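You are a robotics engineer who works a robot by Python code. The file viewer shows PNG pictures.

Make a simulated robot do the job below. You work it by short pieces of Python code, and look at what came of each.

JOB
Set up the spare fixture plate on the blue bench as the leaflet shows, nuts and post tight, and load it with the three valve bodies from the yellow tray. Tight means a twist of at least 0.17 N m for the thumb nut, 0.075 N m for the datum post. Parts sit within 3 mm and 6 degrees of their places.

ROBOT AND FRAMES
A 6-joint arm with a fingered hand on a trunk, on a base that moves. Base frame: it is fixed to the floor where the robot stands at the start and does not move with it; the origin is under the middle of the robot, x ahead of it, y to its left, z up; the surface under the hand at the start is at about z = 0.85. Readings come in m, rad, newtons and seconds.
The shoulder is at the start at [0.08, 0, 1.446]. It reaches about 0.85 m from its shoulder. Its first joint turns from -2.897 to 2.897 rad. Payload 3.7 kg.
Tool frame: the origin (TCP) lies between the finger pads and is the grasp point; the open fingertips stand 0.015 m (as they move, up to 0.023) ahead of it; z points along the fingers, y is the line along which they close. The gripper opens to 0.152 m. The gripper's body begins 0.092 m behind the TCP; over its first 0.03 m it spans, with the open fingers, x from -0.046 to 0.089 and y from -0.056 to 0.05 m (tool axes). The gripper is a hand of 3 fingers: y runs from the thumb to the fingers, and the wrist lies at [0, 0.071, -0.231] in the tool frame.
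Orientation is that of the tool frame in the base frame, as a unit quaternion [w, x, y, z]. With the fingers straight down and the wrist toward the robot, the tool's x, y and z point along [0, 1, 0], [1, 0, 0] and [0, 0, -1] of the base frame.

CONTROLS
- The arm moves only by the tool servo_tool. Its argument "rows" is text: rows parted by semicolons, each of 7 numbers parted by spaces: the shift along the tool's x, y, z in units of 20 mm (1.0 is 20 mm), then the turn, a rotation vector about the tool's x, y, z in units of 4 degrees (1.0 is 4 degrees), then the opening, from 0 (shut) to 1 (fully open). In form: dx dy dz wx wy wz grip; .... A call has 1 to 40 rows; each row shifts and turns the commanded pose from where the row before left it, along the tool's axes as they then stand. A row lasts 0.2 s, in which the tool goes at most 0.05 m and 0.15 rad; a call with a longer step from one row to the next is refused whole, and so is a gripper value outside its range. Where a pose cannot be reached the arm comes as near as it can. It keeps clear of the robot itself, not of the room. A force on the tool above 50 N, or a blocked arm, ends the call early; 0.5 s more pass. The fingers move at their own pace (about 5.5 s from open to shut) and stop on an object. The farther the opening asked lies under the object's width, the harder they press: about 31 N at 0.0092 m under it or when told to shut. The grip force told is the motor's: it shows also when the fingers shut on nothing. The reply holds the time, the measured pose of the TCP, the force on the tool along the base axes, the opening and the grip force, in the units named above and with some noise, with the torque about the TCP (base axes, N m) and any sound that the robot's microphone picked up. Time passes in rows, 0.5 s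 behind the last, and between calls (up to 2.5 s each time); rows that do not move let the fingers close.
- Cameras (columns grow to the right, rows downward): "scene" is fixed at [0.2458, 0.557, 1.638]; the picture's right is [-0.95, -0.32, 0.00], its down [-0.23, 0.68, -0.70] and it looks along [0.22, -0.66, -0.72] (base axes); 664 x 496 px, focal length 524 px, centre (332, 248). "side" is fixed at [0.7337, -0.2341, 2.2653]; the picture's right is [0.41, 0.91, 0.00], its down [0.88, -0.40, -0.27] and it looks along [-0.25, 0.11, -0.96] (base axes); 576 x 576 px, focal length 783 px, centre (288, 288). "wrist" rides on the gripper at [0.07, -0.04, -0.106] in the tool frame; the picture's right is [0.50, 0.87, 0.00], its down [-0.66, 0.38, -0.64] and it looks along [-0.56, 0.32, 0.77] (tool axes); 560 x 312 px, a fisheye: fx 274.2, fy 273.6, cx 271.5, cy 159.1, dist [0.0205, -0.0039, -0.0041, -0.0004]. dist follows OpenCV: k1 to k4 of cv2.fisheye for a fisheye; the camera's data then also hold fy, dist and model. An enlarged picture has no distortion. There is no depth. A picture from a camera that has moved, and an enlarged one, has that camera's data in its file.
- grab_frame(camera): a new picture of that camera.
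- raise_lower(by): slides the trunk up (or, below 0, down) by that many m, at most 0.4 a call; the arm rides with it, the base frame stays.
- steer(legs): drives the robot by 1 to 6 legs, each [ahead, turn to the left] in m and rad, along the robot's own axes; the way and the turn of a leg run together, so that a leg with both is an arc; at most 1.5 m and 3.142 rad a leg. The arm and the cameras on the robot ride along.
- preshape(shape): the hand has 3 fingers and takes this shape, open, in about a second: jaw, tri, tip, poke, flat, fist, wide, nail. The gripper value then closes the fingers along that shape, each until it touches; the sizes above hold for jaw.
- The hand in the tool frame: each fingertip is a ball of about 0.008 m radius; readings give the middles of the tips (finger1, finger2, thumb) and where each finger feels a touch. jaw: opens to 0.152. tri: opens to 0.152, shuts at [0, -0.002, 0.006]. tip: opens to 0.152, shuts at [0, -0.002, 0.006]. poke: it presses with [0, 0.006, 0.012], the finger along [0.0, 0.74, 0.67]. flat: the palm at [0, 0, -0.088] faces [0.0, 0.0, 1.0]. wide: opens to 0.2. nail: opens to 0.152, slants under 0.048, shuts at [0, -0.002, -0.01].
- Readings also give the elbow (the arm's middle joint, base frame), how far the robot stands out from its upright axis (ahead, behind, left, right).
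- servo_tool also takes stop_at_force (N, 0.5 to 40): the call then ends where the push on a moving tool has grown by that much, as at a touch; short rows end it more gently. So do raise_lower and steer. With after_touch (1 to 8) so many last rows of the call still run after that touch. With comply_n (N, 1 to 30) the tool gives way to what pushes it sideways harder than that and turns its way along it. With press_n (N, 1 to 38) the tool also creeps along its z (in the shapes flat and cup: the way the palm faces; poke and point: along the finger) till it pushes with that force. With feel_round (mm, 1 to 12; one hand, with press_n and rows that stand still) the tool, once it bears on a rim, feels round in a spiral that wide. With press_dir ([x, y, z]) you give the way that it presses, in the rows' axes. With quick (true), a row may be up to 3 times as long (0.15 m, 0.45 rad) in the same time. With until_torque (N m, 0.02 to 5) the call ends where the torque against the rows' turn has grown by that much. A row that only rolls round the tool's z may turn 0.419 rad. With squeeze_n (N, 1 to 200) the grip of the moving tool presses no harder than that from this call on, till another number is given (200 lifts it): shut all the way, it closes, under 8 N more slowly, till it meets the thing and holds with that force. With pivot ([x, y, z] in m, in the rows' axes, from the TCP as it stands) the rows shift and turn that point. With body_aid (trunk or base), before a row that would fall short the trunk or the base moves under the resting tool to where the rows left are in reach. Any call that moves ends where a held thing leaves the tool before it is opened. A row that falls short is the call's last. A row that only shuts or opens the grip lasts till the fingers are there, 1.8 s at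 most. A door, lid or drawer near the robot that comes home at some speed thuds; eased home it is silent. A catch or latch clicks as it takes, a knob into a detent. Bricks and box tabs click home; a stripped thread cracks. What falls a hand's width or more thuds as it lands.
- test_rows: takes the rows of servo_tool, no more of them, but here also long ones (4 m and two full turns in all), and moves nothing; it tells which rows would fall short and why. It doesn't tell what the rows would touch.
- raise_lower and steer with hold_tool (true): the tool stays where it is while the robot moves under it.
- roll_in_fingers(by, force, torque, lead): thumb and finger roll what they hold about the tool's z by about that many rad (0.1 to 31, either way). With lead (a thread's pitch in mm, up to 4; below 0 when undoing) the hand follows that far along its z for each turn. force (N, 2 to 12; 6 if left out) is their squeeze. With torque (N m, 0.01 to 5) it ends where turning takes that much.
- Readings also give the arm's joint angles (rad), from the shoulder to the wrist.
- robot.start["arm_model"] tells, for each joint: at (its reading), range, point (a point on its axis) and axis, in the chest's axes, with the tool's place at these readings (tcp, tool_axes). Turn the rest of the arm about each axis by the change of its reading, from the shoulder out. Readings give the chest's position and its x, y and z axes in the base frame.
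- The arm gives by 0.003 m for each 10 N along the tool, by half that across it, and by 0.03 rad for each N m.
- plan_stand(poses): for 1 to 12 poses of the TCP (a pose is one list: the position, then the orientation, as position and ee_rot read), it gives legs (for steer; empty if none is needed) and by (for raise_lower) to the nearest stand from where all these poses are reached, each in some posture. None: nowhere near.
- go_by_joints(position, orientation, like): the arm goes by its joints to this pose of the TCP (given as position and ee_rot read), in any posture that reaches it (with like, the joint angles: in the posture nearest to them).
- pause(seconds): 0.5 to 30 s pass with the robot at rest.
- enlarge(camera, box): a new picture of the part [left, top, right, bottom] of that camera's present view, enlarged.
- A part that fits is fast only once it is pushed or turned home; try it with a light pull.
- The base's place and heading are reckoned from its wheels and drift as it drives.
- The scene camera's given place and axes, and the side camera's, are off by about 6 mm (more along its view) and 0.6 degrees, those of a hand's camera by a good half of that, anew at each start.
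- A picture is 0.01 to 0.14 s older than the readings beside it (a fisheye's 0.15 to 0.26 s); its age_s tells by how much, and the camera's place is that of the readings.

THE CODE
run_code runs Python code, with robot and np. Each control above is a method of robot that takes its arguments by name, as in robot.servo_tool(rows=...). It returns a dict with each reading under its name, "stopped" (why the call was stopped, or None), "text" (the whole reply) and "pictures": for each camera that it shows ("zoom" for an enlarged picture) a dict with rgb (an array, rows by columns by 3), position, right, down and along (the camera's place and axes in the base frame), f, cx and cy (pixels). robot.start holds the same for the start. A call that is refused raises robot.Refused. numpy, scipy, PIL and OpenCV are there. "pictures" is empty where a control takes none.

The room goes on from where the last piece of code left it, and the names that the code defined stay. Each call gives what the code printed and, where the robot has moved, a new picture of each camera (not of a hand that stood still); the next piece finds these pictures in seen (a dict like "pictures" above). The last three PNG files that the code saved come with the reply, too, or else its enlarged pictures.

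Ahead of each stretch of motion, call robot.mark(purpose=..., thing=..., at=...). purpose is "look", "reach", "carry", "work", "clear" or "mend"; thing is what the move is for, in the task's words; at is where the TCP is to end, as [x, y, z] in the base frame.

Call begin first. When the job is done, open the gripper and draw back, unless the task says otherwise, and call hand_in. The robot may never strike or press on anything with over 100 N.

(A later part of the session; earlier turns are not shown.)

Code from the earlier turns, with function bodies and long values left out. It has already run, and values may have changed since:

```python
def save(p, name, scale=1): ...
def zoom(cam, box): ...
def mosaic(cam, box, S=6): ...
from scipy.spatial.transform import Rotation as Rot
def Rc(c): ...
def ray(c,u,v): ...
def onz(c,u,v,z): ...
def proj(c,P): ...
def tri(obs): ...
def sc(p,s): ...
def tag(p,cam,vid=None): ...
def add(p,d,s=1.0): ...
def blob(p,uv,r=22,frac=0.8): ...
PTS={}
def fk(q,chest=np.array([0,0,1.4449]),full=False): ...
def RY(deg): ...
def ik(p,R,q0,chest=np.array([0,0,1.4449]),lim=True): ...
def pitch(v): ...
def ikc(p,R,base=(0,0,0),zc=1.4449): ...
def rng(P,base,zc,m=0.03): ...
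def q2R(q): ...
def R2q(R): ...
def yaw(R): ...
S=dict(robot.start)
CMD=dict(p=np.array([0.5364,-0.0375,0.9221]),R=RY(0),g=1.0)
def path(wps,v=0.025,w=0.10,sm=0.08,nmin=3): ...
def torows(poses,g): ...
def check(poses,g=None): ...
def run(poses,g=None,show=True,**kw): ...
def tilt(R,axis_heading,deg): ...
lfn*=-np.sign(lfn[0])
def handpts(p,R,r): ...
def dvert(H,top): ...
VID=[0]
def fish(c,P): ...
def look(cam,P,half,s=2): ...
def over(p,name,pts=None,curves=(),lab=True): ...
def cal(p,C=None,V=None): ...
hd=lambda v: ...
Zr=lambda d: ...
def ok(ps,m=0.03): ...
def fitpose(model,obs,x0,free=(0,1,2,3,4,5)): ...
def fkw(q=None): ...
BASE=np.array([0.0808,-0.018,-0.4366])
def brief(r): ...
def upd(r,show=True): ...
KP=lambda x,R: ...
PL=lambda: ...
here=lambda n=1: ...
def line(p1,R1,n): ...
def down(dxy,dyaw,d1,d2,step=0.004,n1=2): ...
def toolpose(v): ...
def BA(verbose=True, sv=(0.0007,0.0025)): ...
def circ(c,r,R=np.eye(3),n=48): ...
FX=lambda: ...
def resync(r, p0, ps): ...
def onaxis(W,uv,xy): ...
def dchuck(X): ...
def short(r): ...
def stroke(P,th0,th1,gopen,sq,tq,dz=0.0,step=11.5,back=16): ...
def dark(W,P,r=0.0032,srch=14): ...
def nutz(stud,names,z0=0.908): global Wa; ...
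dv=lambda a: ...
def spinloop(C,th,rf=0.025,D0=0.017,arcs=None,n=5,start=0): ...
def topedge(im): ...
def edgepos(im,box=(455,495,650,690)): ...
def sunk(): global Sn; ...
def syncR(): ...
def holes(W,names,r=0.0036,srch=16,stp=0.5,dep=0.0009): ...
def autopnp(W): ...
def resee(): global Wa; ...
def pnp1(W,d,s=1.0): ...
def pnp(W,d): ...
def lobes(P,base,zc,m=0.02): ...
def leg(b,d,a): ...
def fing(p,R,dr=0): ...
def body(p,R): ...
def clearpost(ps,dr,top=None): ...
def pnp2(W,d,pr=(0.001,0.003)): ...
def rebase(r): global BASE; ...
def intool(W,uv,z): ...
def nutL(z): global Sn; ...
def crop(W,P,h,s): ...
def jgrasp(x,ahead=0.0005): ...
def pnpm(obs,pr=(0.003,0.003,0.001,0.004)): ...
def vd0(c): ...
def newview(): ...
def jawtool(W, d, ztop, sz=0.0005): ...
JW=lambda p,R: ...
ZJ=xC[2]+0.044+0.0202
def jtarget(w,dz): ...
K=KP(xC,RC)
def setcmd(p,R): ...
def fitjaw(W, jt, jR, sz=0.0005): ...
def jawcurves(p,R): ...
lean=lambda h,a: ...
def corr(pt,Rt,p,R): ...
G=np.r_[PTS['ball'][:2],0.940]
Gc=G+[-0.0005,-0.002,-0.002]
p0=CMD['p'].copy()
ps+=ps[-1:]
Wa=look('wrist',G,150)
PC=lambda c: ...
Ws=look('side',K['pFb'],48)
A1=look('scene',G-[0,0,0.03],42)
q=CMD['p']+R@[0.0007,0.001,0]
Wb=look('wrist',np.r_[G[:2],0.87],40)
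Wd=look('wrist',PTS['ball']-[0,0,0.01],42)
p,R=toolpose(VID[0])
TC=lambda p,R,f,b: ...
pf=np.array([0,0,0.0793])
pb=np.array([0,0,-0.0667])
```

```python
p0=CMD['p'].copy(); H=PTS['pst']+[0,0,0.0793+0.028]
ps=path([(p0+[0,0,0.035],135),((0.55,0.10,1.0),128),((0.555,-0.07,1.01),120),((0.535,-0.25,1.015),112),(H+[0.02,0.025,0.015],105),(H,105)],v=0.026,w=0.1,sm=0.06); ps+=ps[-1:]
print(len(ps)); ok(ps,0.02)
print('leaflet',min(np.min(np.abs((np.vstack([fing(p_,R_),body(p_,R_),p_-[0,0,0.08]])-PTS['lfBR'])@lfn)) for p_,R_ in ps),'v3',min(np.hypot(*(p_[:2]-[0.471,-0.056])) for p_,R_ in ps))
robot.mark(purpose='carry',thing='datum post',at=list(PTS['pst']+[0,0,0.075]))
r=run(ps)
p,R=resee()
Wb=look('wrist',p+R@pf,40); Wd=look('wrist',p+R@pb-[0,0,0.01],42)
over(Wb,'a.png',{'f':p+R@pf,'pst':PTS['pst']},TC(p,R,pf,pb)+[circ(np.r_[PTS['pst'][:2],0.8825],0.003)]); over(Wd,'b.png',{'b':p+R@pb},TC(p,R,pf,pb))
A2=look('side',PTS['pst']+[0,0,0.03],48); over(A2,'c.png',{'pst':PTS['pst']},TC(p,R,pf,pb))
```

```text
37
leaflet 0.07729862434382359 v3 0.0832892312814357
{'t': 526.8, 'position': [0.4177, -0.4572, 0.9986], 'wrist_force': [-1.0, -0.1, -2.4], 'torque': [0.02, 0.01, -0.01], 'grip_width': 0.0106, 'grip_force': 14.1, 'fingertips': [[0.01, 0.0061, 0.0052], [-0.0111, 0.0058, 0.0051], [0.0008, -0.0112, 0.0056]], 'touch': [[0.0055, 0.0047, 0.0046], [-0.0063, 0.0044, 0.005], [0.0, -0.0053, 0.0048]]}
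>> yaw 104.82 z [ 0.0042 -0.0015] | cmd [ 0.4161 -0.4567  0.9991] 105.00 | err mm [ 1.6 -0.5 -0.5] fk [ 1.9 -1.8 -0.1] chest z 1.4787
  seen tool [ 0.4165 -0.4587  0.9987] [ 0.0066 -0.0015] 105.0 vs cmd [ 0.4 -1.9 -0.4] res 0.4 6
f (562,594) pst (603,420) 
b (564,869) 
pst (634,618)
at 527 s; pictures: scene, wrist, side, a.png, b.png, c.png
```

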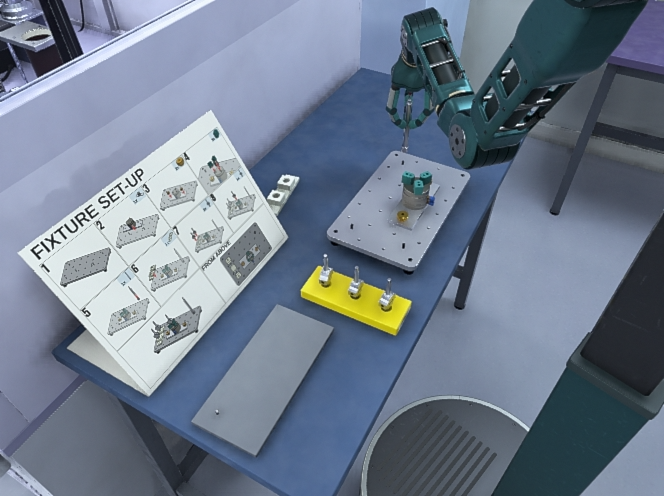

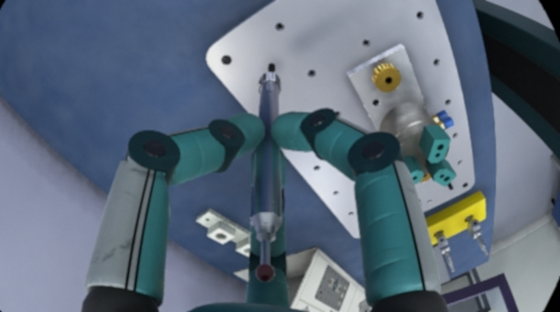

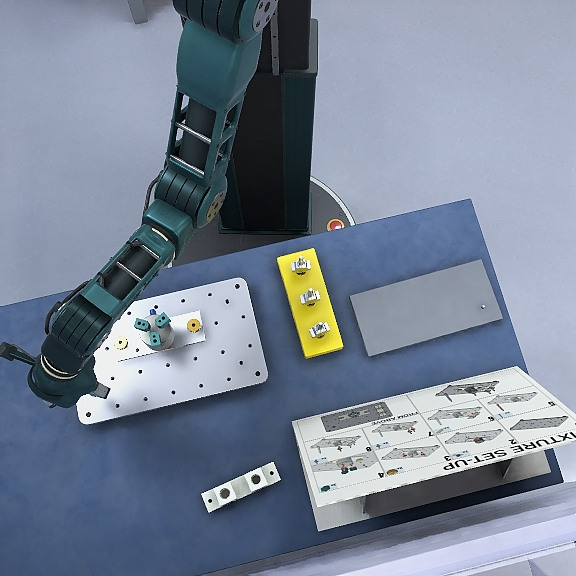

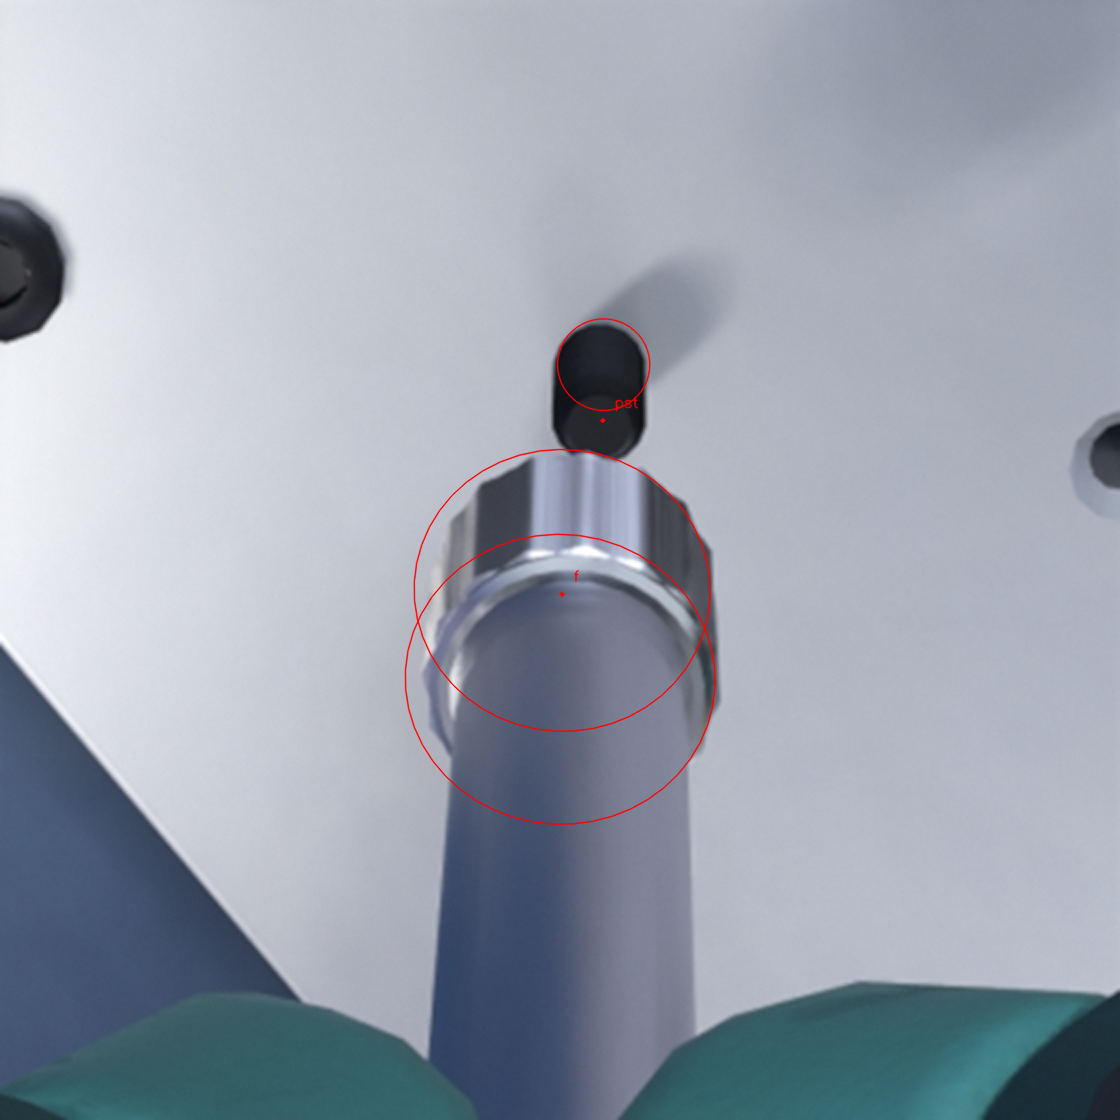

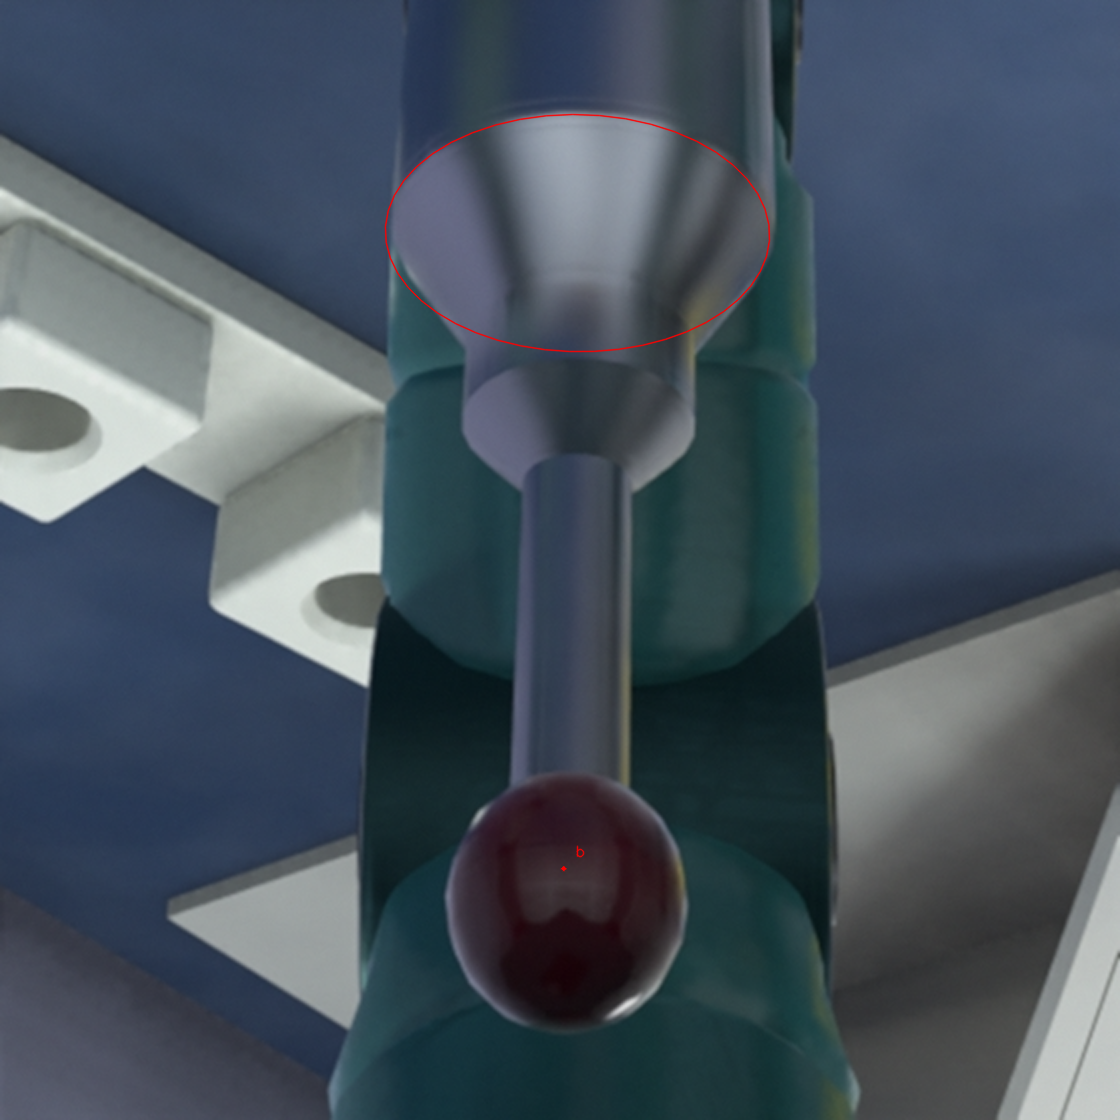

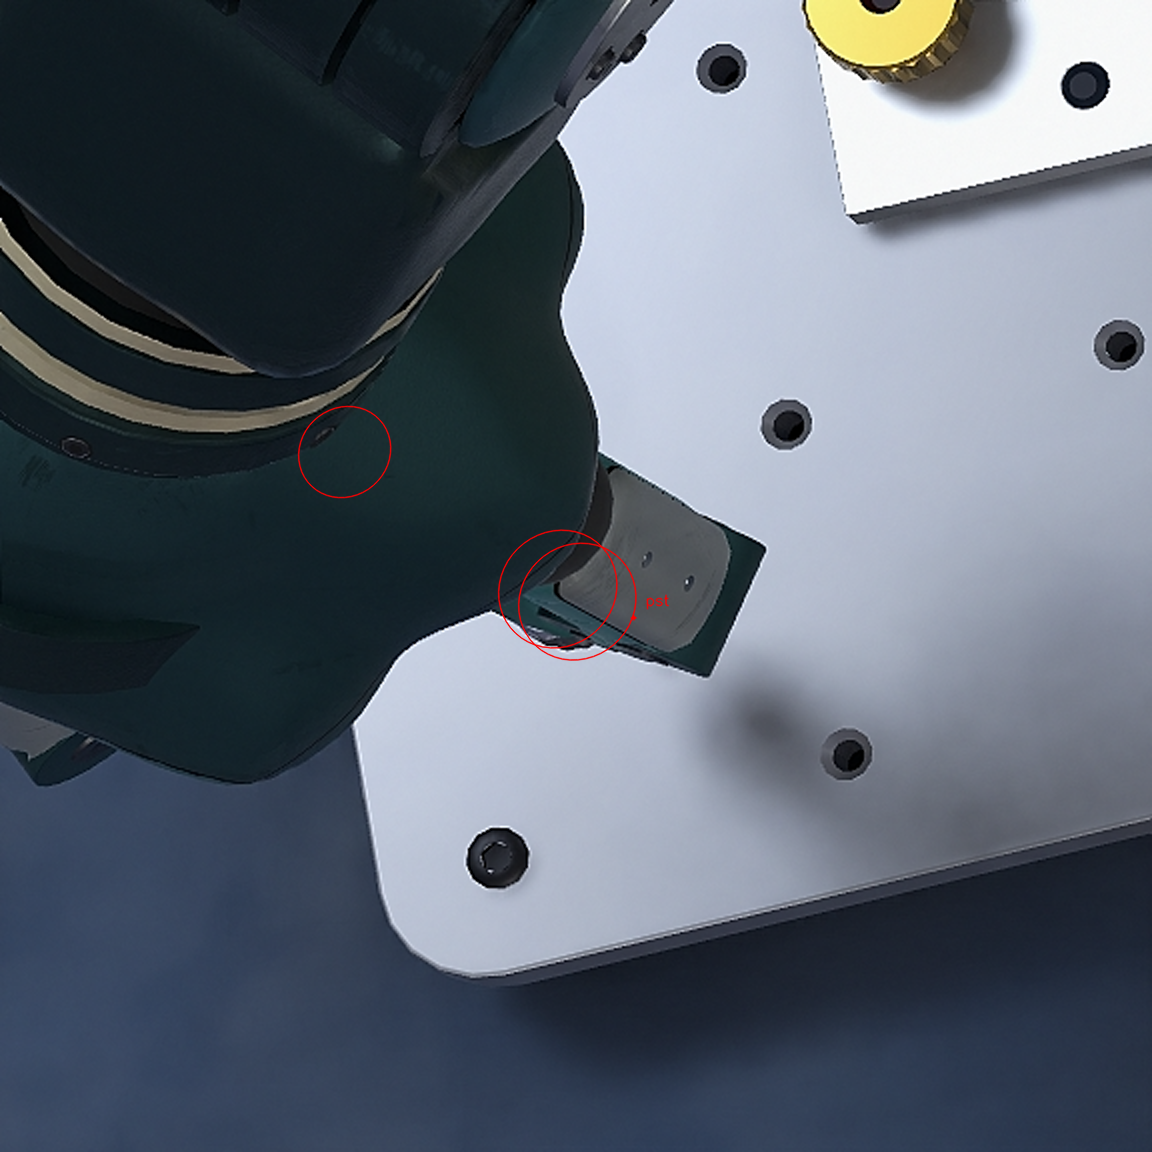

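```python
pf=intool(Wb,(571,592),0.0788); st=onz(cal(Wb),599,425,0.8918); print(pf,st,PTS['pst'],p+R@pf)
ST=(st*0.7+PTS['pst']*0.3)
pb=np.array([0,0,-0.0674])
ax=R@(pb-pf); ax/=np.linalg.norm(ax); print('axis',ax)
Rt=Rot.from_rotvec(np.cross(ax,[0,0,1])).as_matrix()@R; pt=ST+[0,0,0.004]-Rt@pf
q,Rq=corr(pt,Rt,p,R); ps=line(q,Rq,4); r=run(ok(ps+ps[-1:]*2,0.02),show=False); print(short(r))
p,R=resee(); bb=p+R@pf; dxy=ST[:2]-bb[:2]; print('foot',bb,dxy)
if np.abs(dxy).max()<0.002:
    r=run(ok(down(dxy,0,0.0015,bb[2]-0.8825,step=0.0015),0.02),stop_at_force=4); resync(r,None,None)
    p,R=resee(); print('foot',p+R@pf)
Wb=look('wrist',p+R@pf,40); over(Wb,'a.png',{'f':p+R@pf,'pst':ST},TC(p,R,pf,pb))
A1=look('scene',PTS['pst']+[0,0,0.03],42); over(A1,'c.png',{},[circ(np.r_[ST[:2],0.8825],0.008)])
```

```text
[0.0006 0.0003 0.0788] [ 0.4165 -0.4567  0.8918] [ 0.4161 -0.4567  0.8918] [ 0.4164 -0.4587  0.9199]
axis [-0.0024  0.0008  1.    ]
F[0.7, -0.6, -1.8] Tz -0.02 w 0.0107 gf 14.2 yaw 104.8 z 0.9736 t 528.5 []
  seen tool [ 0.4168 -0.4551  0.9739] [0.0029 0.006 ] 104.9 vs cmd [ 0.6 -0.3 -1.1] res 0.4 6
foot [ 0.4164 -0.4546  0.8951] [-0.0001 -0.0021]
f (571,592) pst (545,541)
at 528 s; pictures: scene, wrist, side, a.png, c.png
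```

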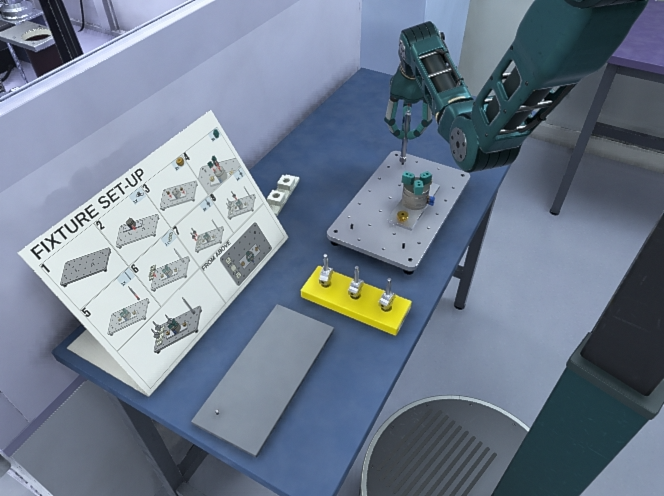

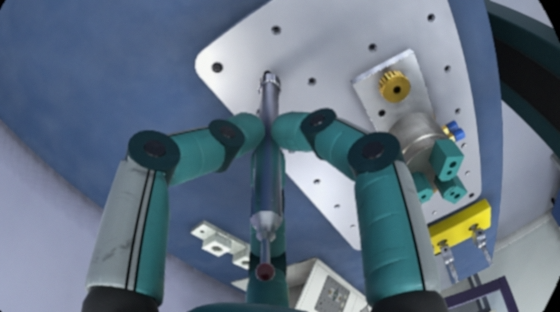

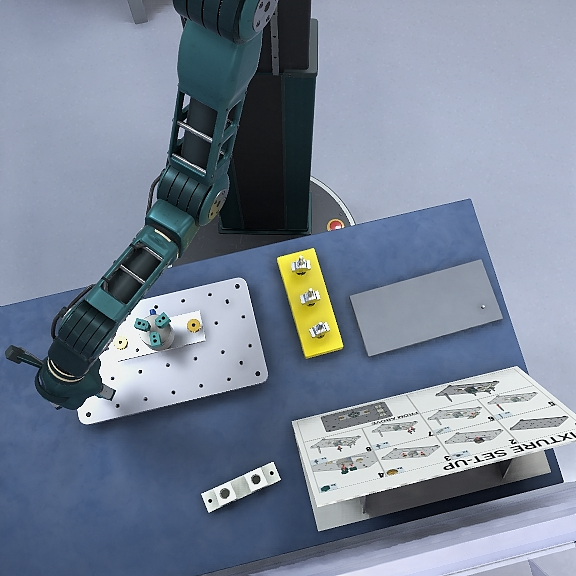

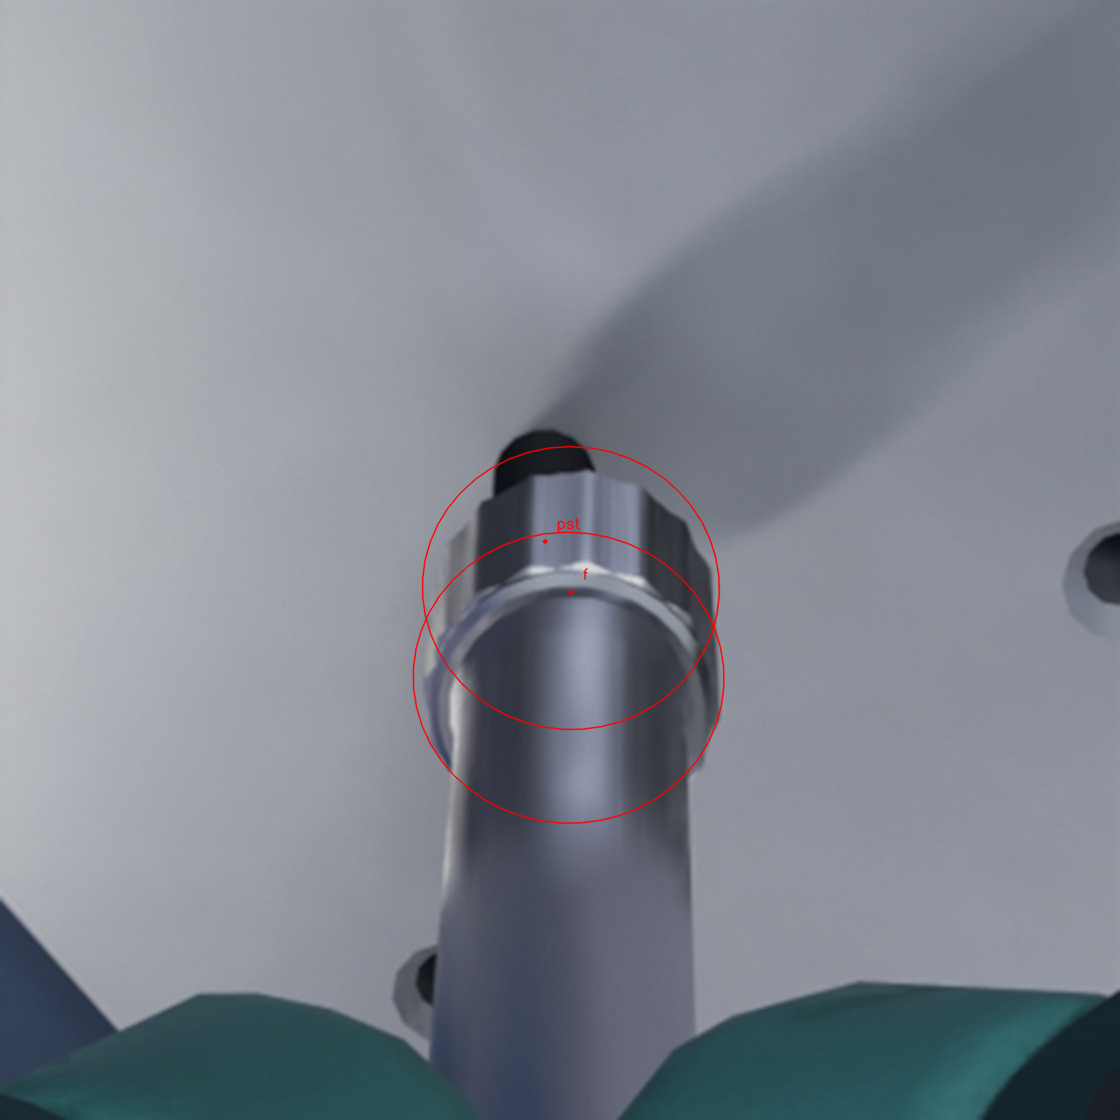

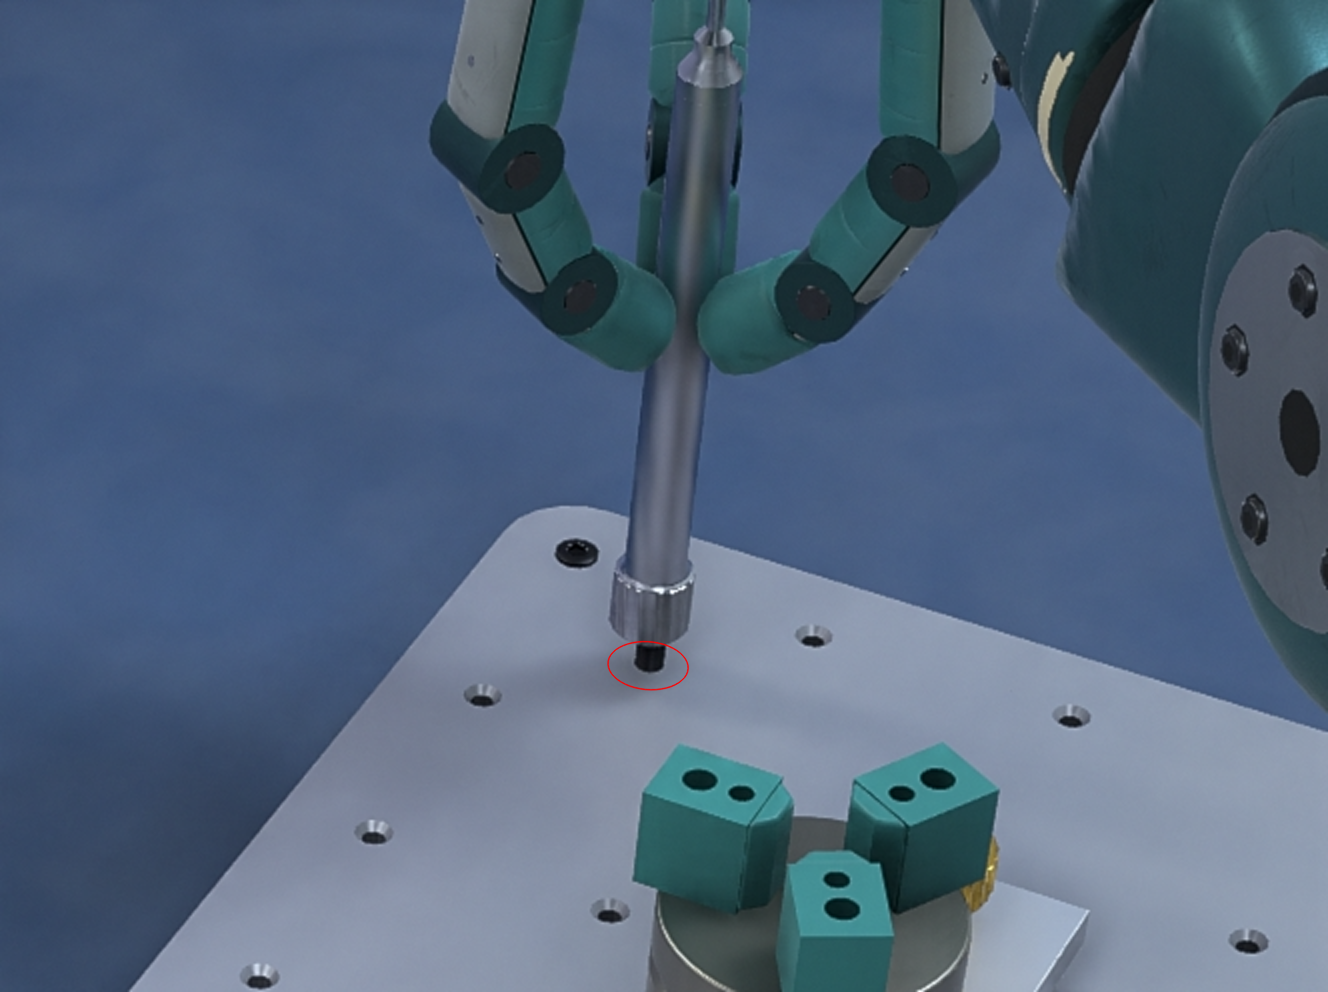

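```python
p,R=resee()
Wb=look('wrist',p+R@pf,40); Wd=look('wrist',p+R@pb-[0,0,0.01],42)
TC=lambda p,R,f,b:[p+(f+(b-f)*s/0.146+circ(np.zeros(3),rr))@R.T for s,rr in ((0,0.008),(0.0125,0.008),(0.1248,0.006))]
pf2=intool(Wb,proj(cal(Wb),p+R@pf)[0]+[0,18],0.0788); print(pf2,p+R@pf2)
over(Wb,'a.png',{'f':p+R@pf2,'pst':ST},TC(p,R,pf2,pb)); over(Wd,'b.png',{'b':p+R@pb},TC(p,R,pf2,pb))
A1=look('scene',PTS['pst']+[0,0,0.0],22); over(A1,'c.png',{},[circ(np.r_[ST[:2],0.8825],0.003)]+TC(p,R,pf2,pb)[:2])
```

```text
seen tool [ 0.4168 -0.4551  0.974 ] [0.0026 0.0057] 104.9 vs cmd [ 0.6 -0.3 -1. ] res 0.5 6
[-0.0004  0.0008  0.0788] [ 0.4172 -0.4538  0.8952]
f (571,610) pst (545,541) 
b (564,867)
at 528 s; pictures: a.png, b.png, c.png
```

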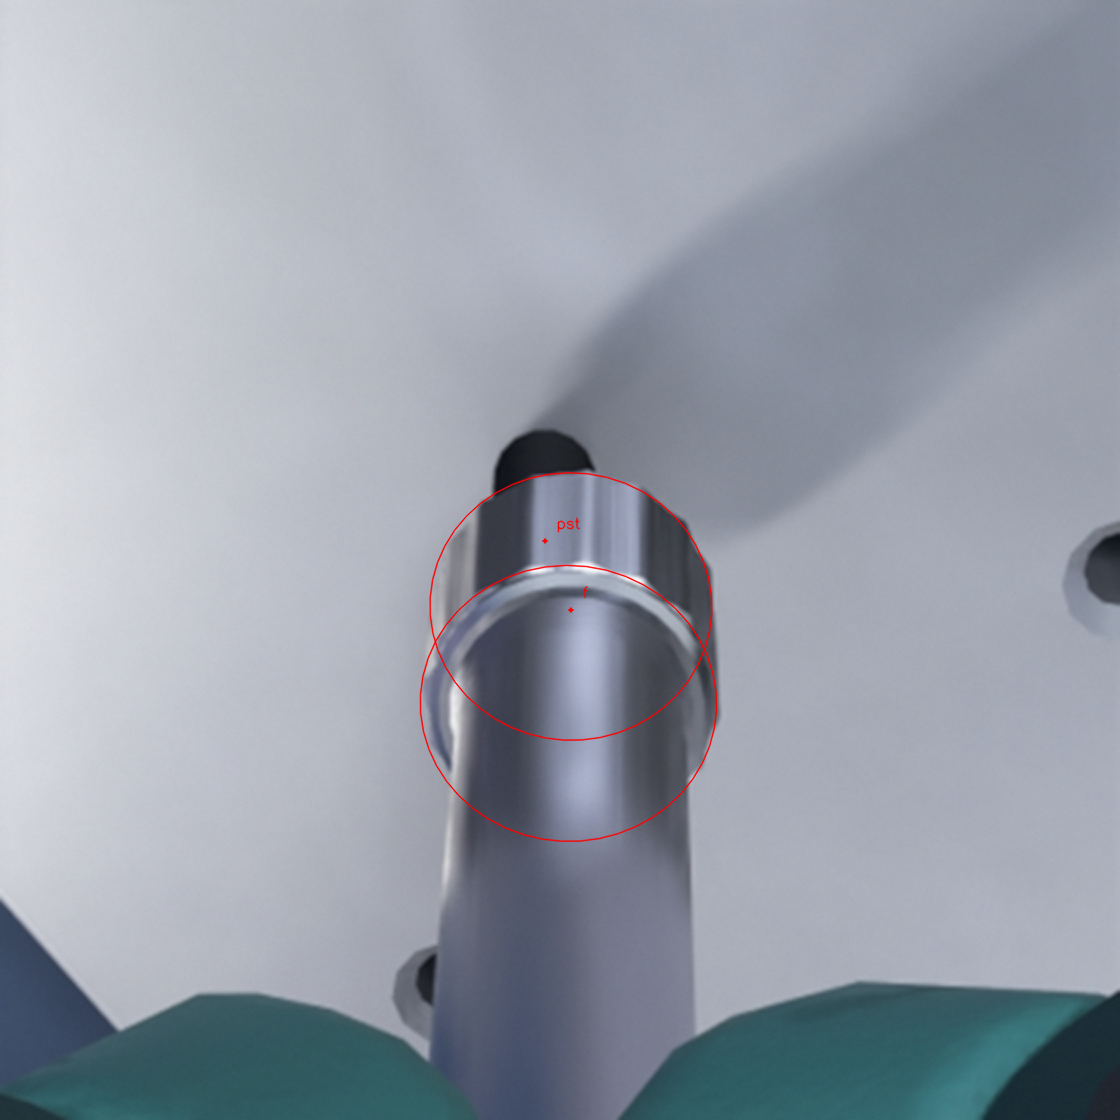

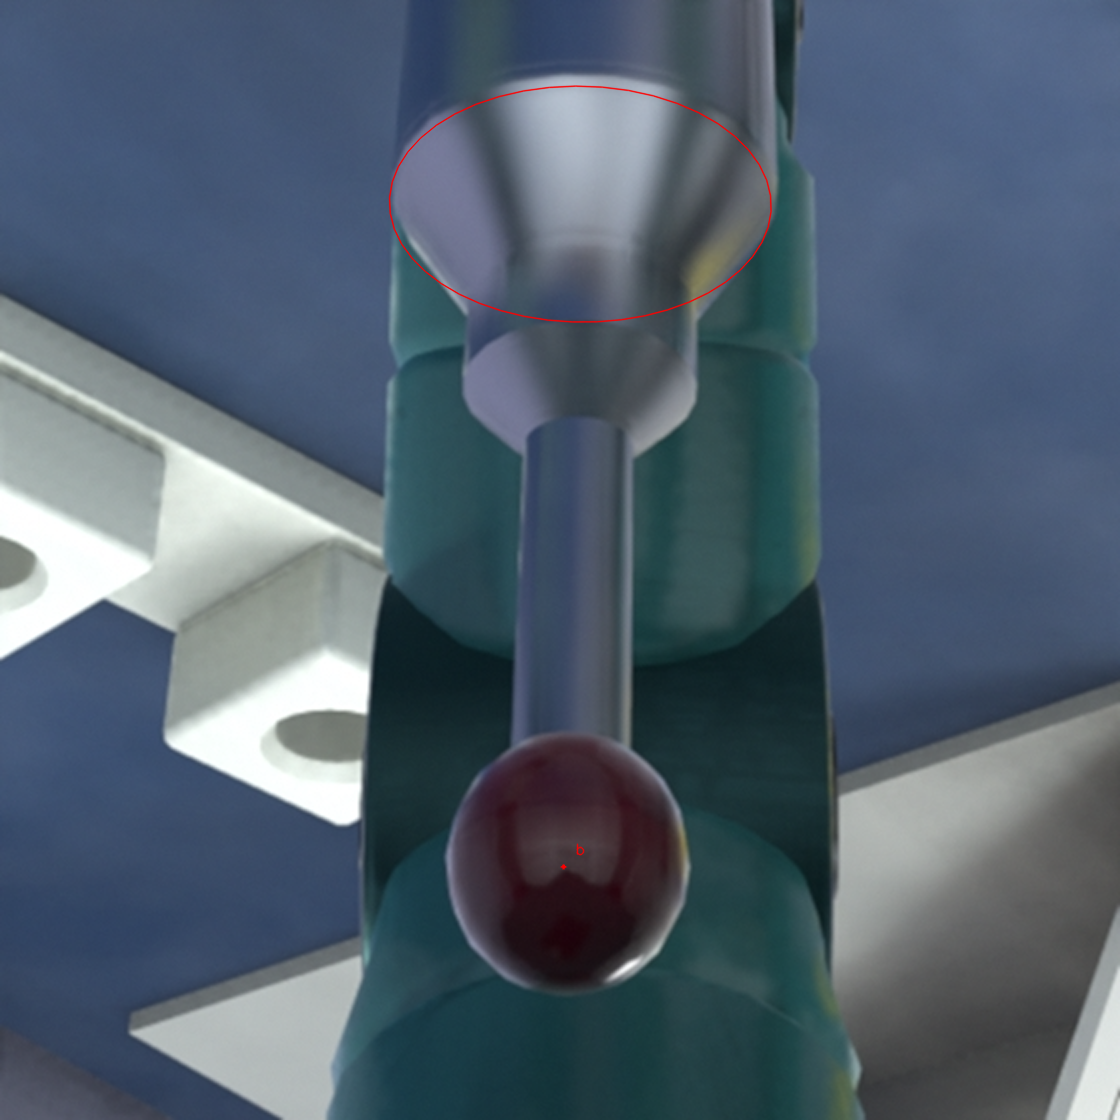

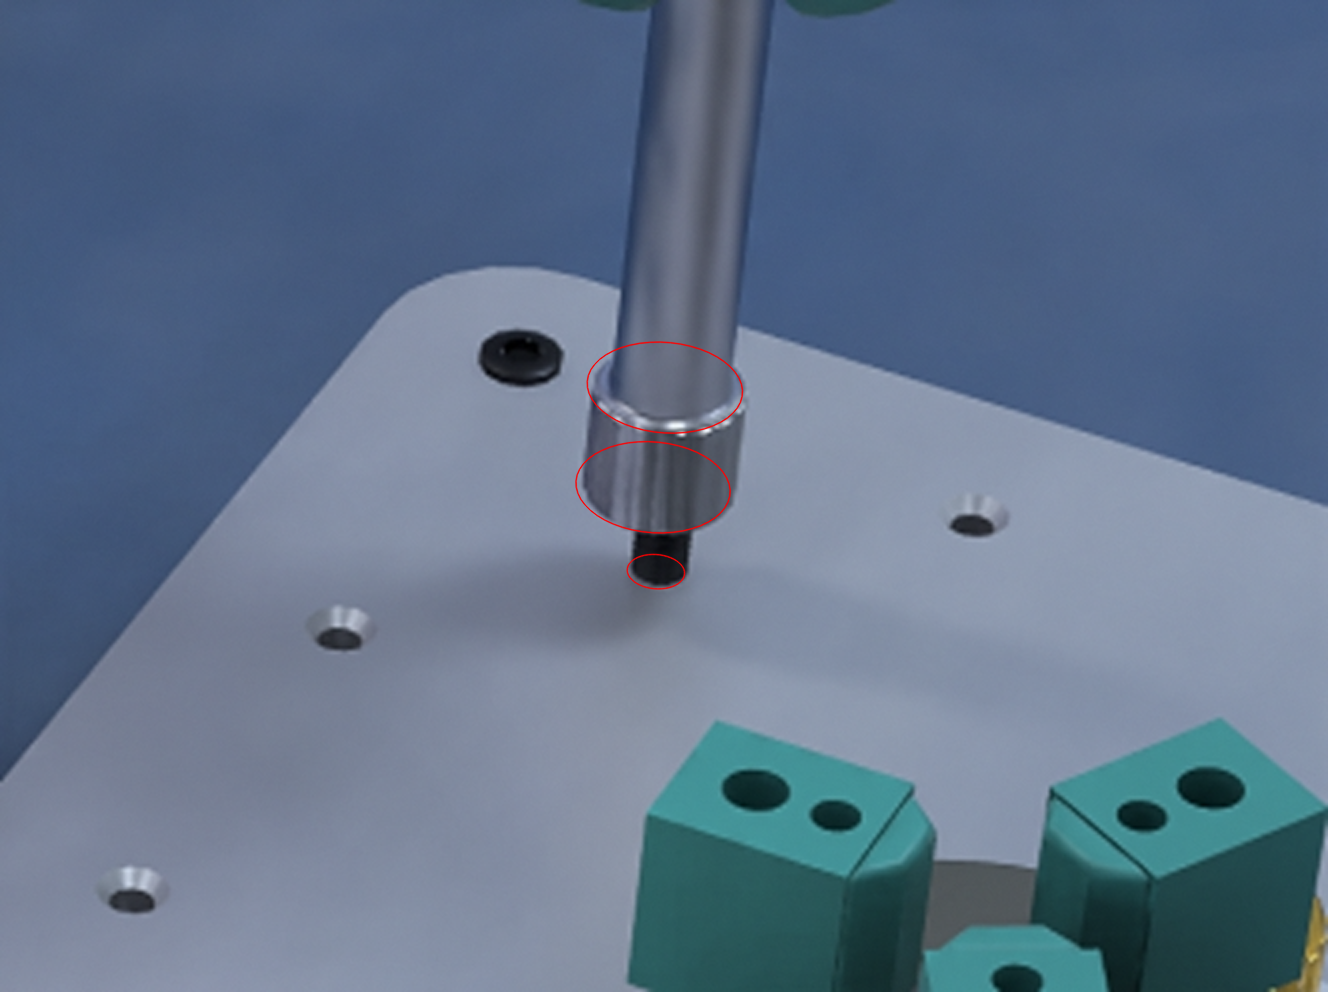

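```python
pf=pf2
ps=line(CMD['p']+[-0.0006,-0.0026,-0.001],CMD['R'],2); r=run(ok(ps+ps[-1:]*2,0.02),show=False); print(short(r))
p,R=resee(); bb=p+R@pf; dxy=ST[:2]+[0.0002,0]-bb[:2]; print('foot',bb,dxy)
if np.abs(dxy).max()<0.0015:
    r=run(ok(down(dxy*0.8,0,0.001,bb[2]-0.8825,step=0.0015),0.02),stop_at_force=4); resync(r,None,None)
    p,R=resee(); print('foot',p+R@pf)
Wb=look('wrist',p+R@pf,40); over(Wb,'a.png',{'f':p+R@pf,'pst':ST},TC(p,R,pf,pb))
A1=look('scene',PTS['pst'],22); over(A1,'c.png',{},[circ(np.r_[ST[:2],0.8825],0.008)])
```

```text
F[0.5, -0.2, -2.1] Tz -0.02 w 0.0107 gf 13.8 yaw 104.8 z 0.9723 t 529.8 []
  seen tool [ 0.4163 -0.4574  0.973 ] [-0.0001  0.0072] 104.9 vs cmd [ 0.7  0.  -1. ] res 0.4 6
foot [ 0.4165 -0.456   0.8942] [ 0.0001 -0.0007]
{'t': 532.0, 'position': [0.417, -0.4574, 0.9663], 'wrist_force': [-0.5, 1.6, -0.4], 'torque': [0.01, 0.02, 0.02], 'grip_width': 0.0099, 'grip_force': 13.4, 'fingertips': [[0.01, 0.0061, 0.0052], [-0.0111, 0.0058, 0.0051], [0.0008, -0.0112, 0.0056]], 'touch': [[0.0052, 0.0038, 0.005], [-0.0062, 0.0049, 0.0049], [0.0008, -0.0055, 0.0048]]}
  !! stopped in row 9: the force on the tool changed by as much as was asked; the commanded pose now lies on the row's line, as far along as the tool got
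>> yaw 104.82 z [0.001  0.0082] | cmd [ 0.4157 -0.458   0.9613] 105.00 | err mm [1.3 0.6 5. ] fk [ 2.5 -0.5  5.7] chest z 1.479
cmd z -> 0.9666868712874821
  seen tool [ 0.4164 -0.4578  0.966 ] [0.0021 0.0072] 105.0 vs cmd [ 0.7  0.2 -0.7] res 0.4 7
foot [ 0.4167 -0.4564  0.8872]
f (571,596) pst (570,624)
at 532 s; pictures: scene, wrist, side, a.png, c.png
```

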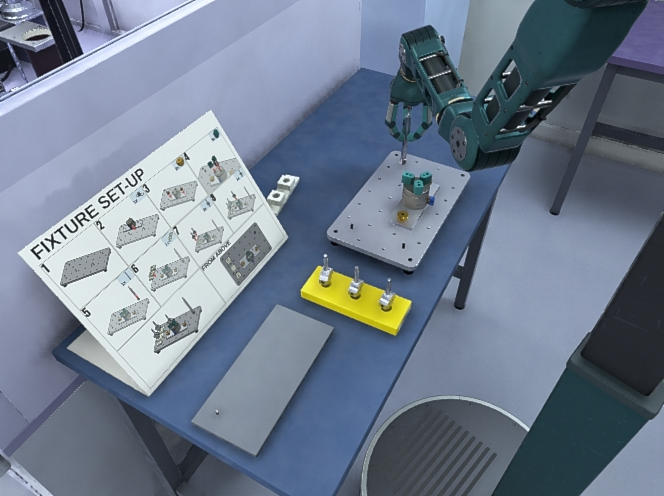

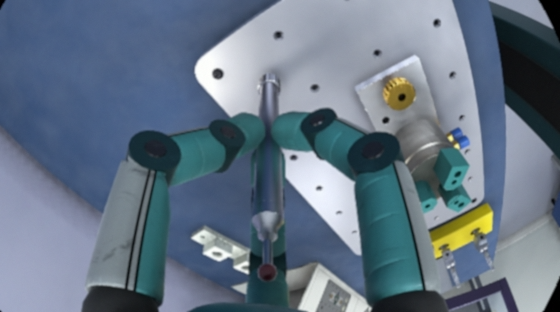

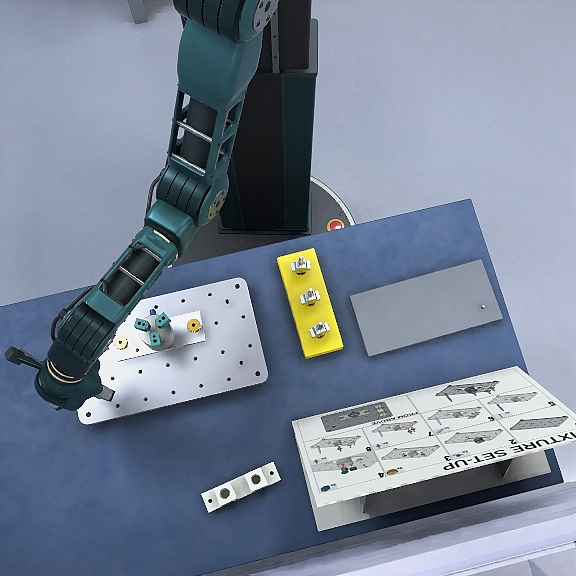

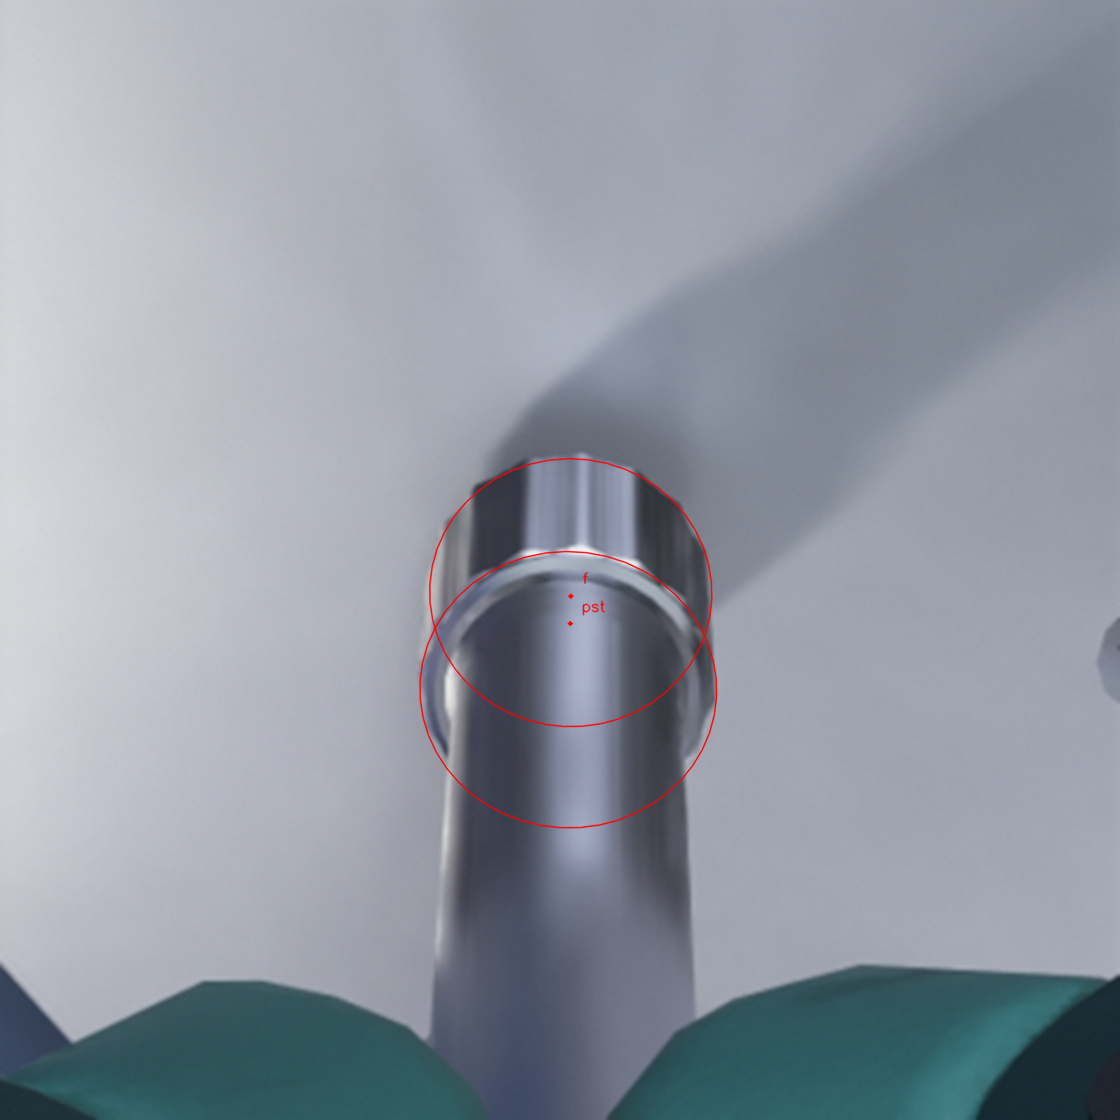

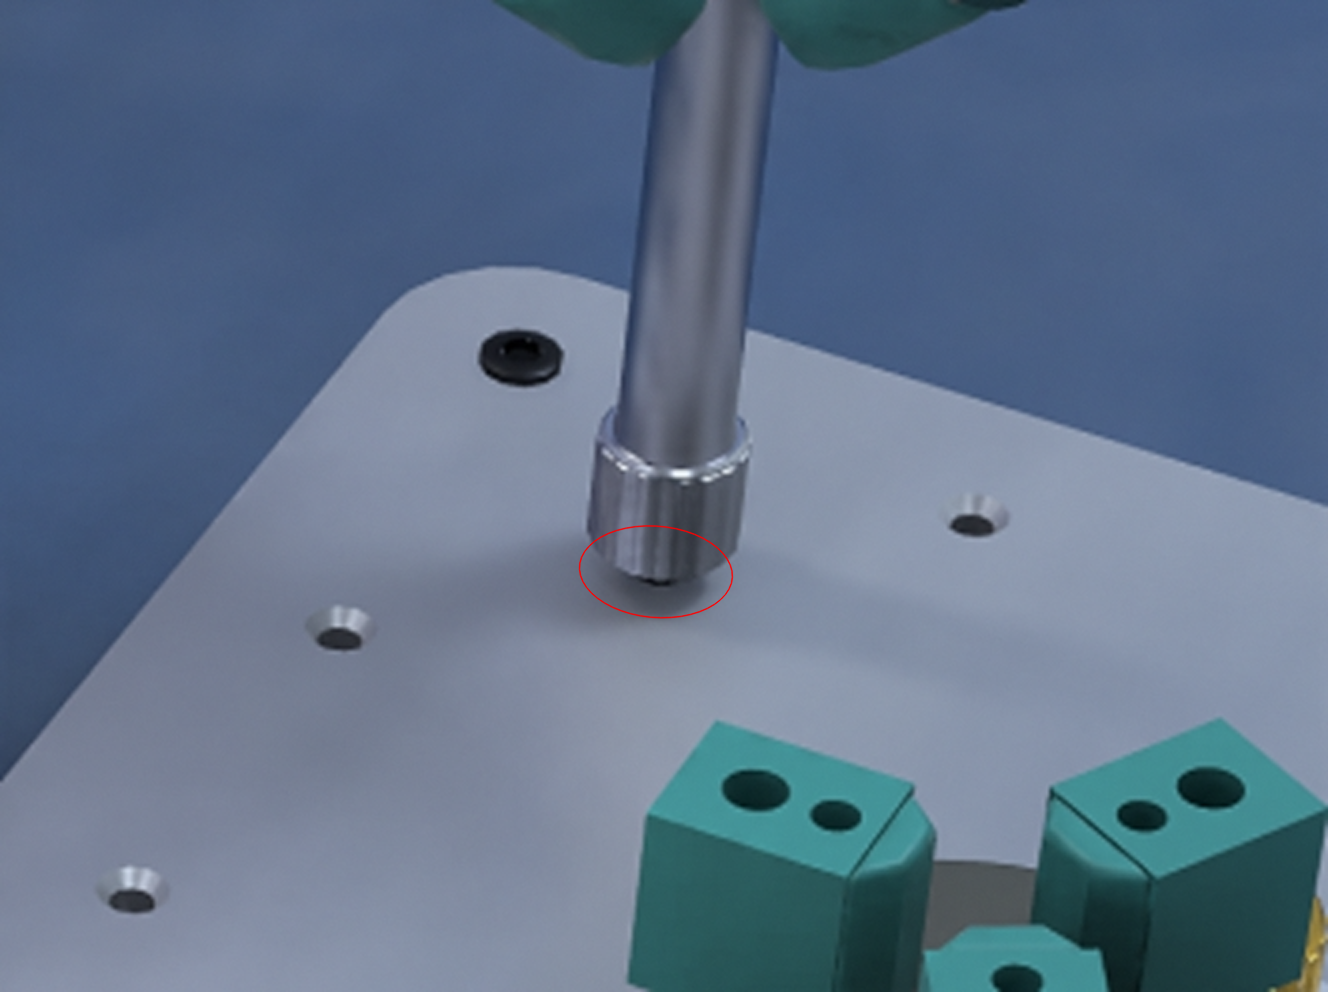

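```python
P=np.array([0.4158,-0.4568,0.9660])
print([(t,round(ikc(P,RY(t),BASE,S['chest position'][2])[1],2)) for t in range(-60,116,10)])
robot.mark(purpose='work',thing='datum post',at=list(P))
r=run(ok(line(P,15,14),0.015),until_torque=0.09)
if r['stopped']: CMD['R']=RY((yaw(q2R(r['ee_rot']))+yaw(fkw()[1]))/2)
p,R=resee()
A1=look('scene',PTS['pst']+[0,0,0.03],42); over(A1,'c.png',{},[circ(np.r_[ST[:2],0.8825],0.008),np.array([np.r_[ST[:2],0.8825],np.r_[ST[:2],1.03]])])
```

```text
[(-60, np.float64(-0.23)), (-50, np.float64(-0.22)), (-40, np.float64(0.09)), (-30, np.float64(0.03)), (-20, np.float64(0.02)), (-10, np.float64(0.03)), (0, np.float64(0.07)), (10, np.float64(0.12)), (20, np.float64(0.18)), (30, np.float64(0.26)), (40, np.float64(0.34)), (50, np.float64(0.43)), (60, np.float64(0.52)), (70, np.float64(0.61)), (80, np.float64(0.69)), (90, np.float64(0.53)), (100, np.float64(0.33)), (110, np.float64(0.12))]
{'t': 535.3, 'position': [0.4153, -0.4575, 0.9657], 'wrist_force': [0.7, 0.6, 3.9], 'torque': [0.0, -0.02, -0.01], 'grip_width': 0.0098, 'grip_force': 14.0, 'fingertips': [[0.01, 0.0061, 0.0052], [-0.0111, 0.0058, 0.0051], [0.0008, -0.0112, 0.0056]], 'touch': [[0.0049, 0.0035, 0.0052], [-0.0056, 0.0036, 0.0042], [0.0002, -0.0064, 0.0052]]}
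>> yaw 14.54 z [0.0028 0.0004] | cmd [ 0.4158 -0.4568  0.966 ] 15.00 | err mm [-0.5 -0.7 -0.3] fk [1.1 0.4 0.1] chest z 1.479
  seen tool [ 0.4156 -0.4572  0.9655] [0.0032 0.0031] 15.2 vs cmd [-0.2 -0.4 -0.5] res 0.6 6
at 535 s; pictures: scene, wrist, side, c.png
```

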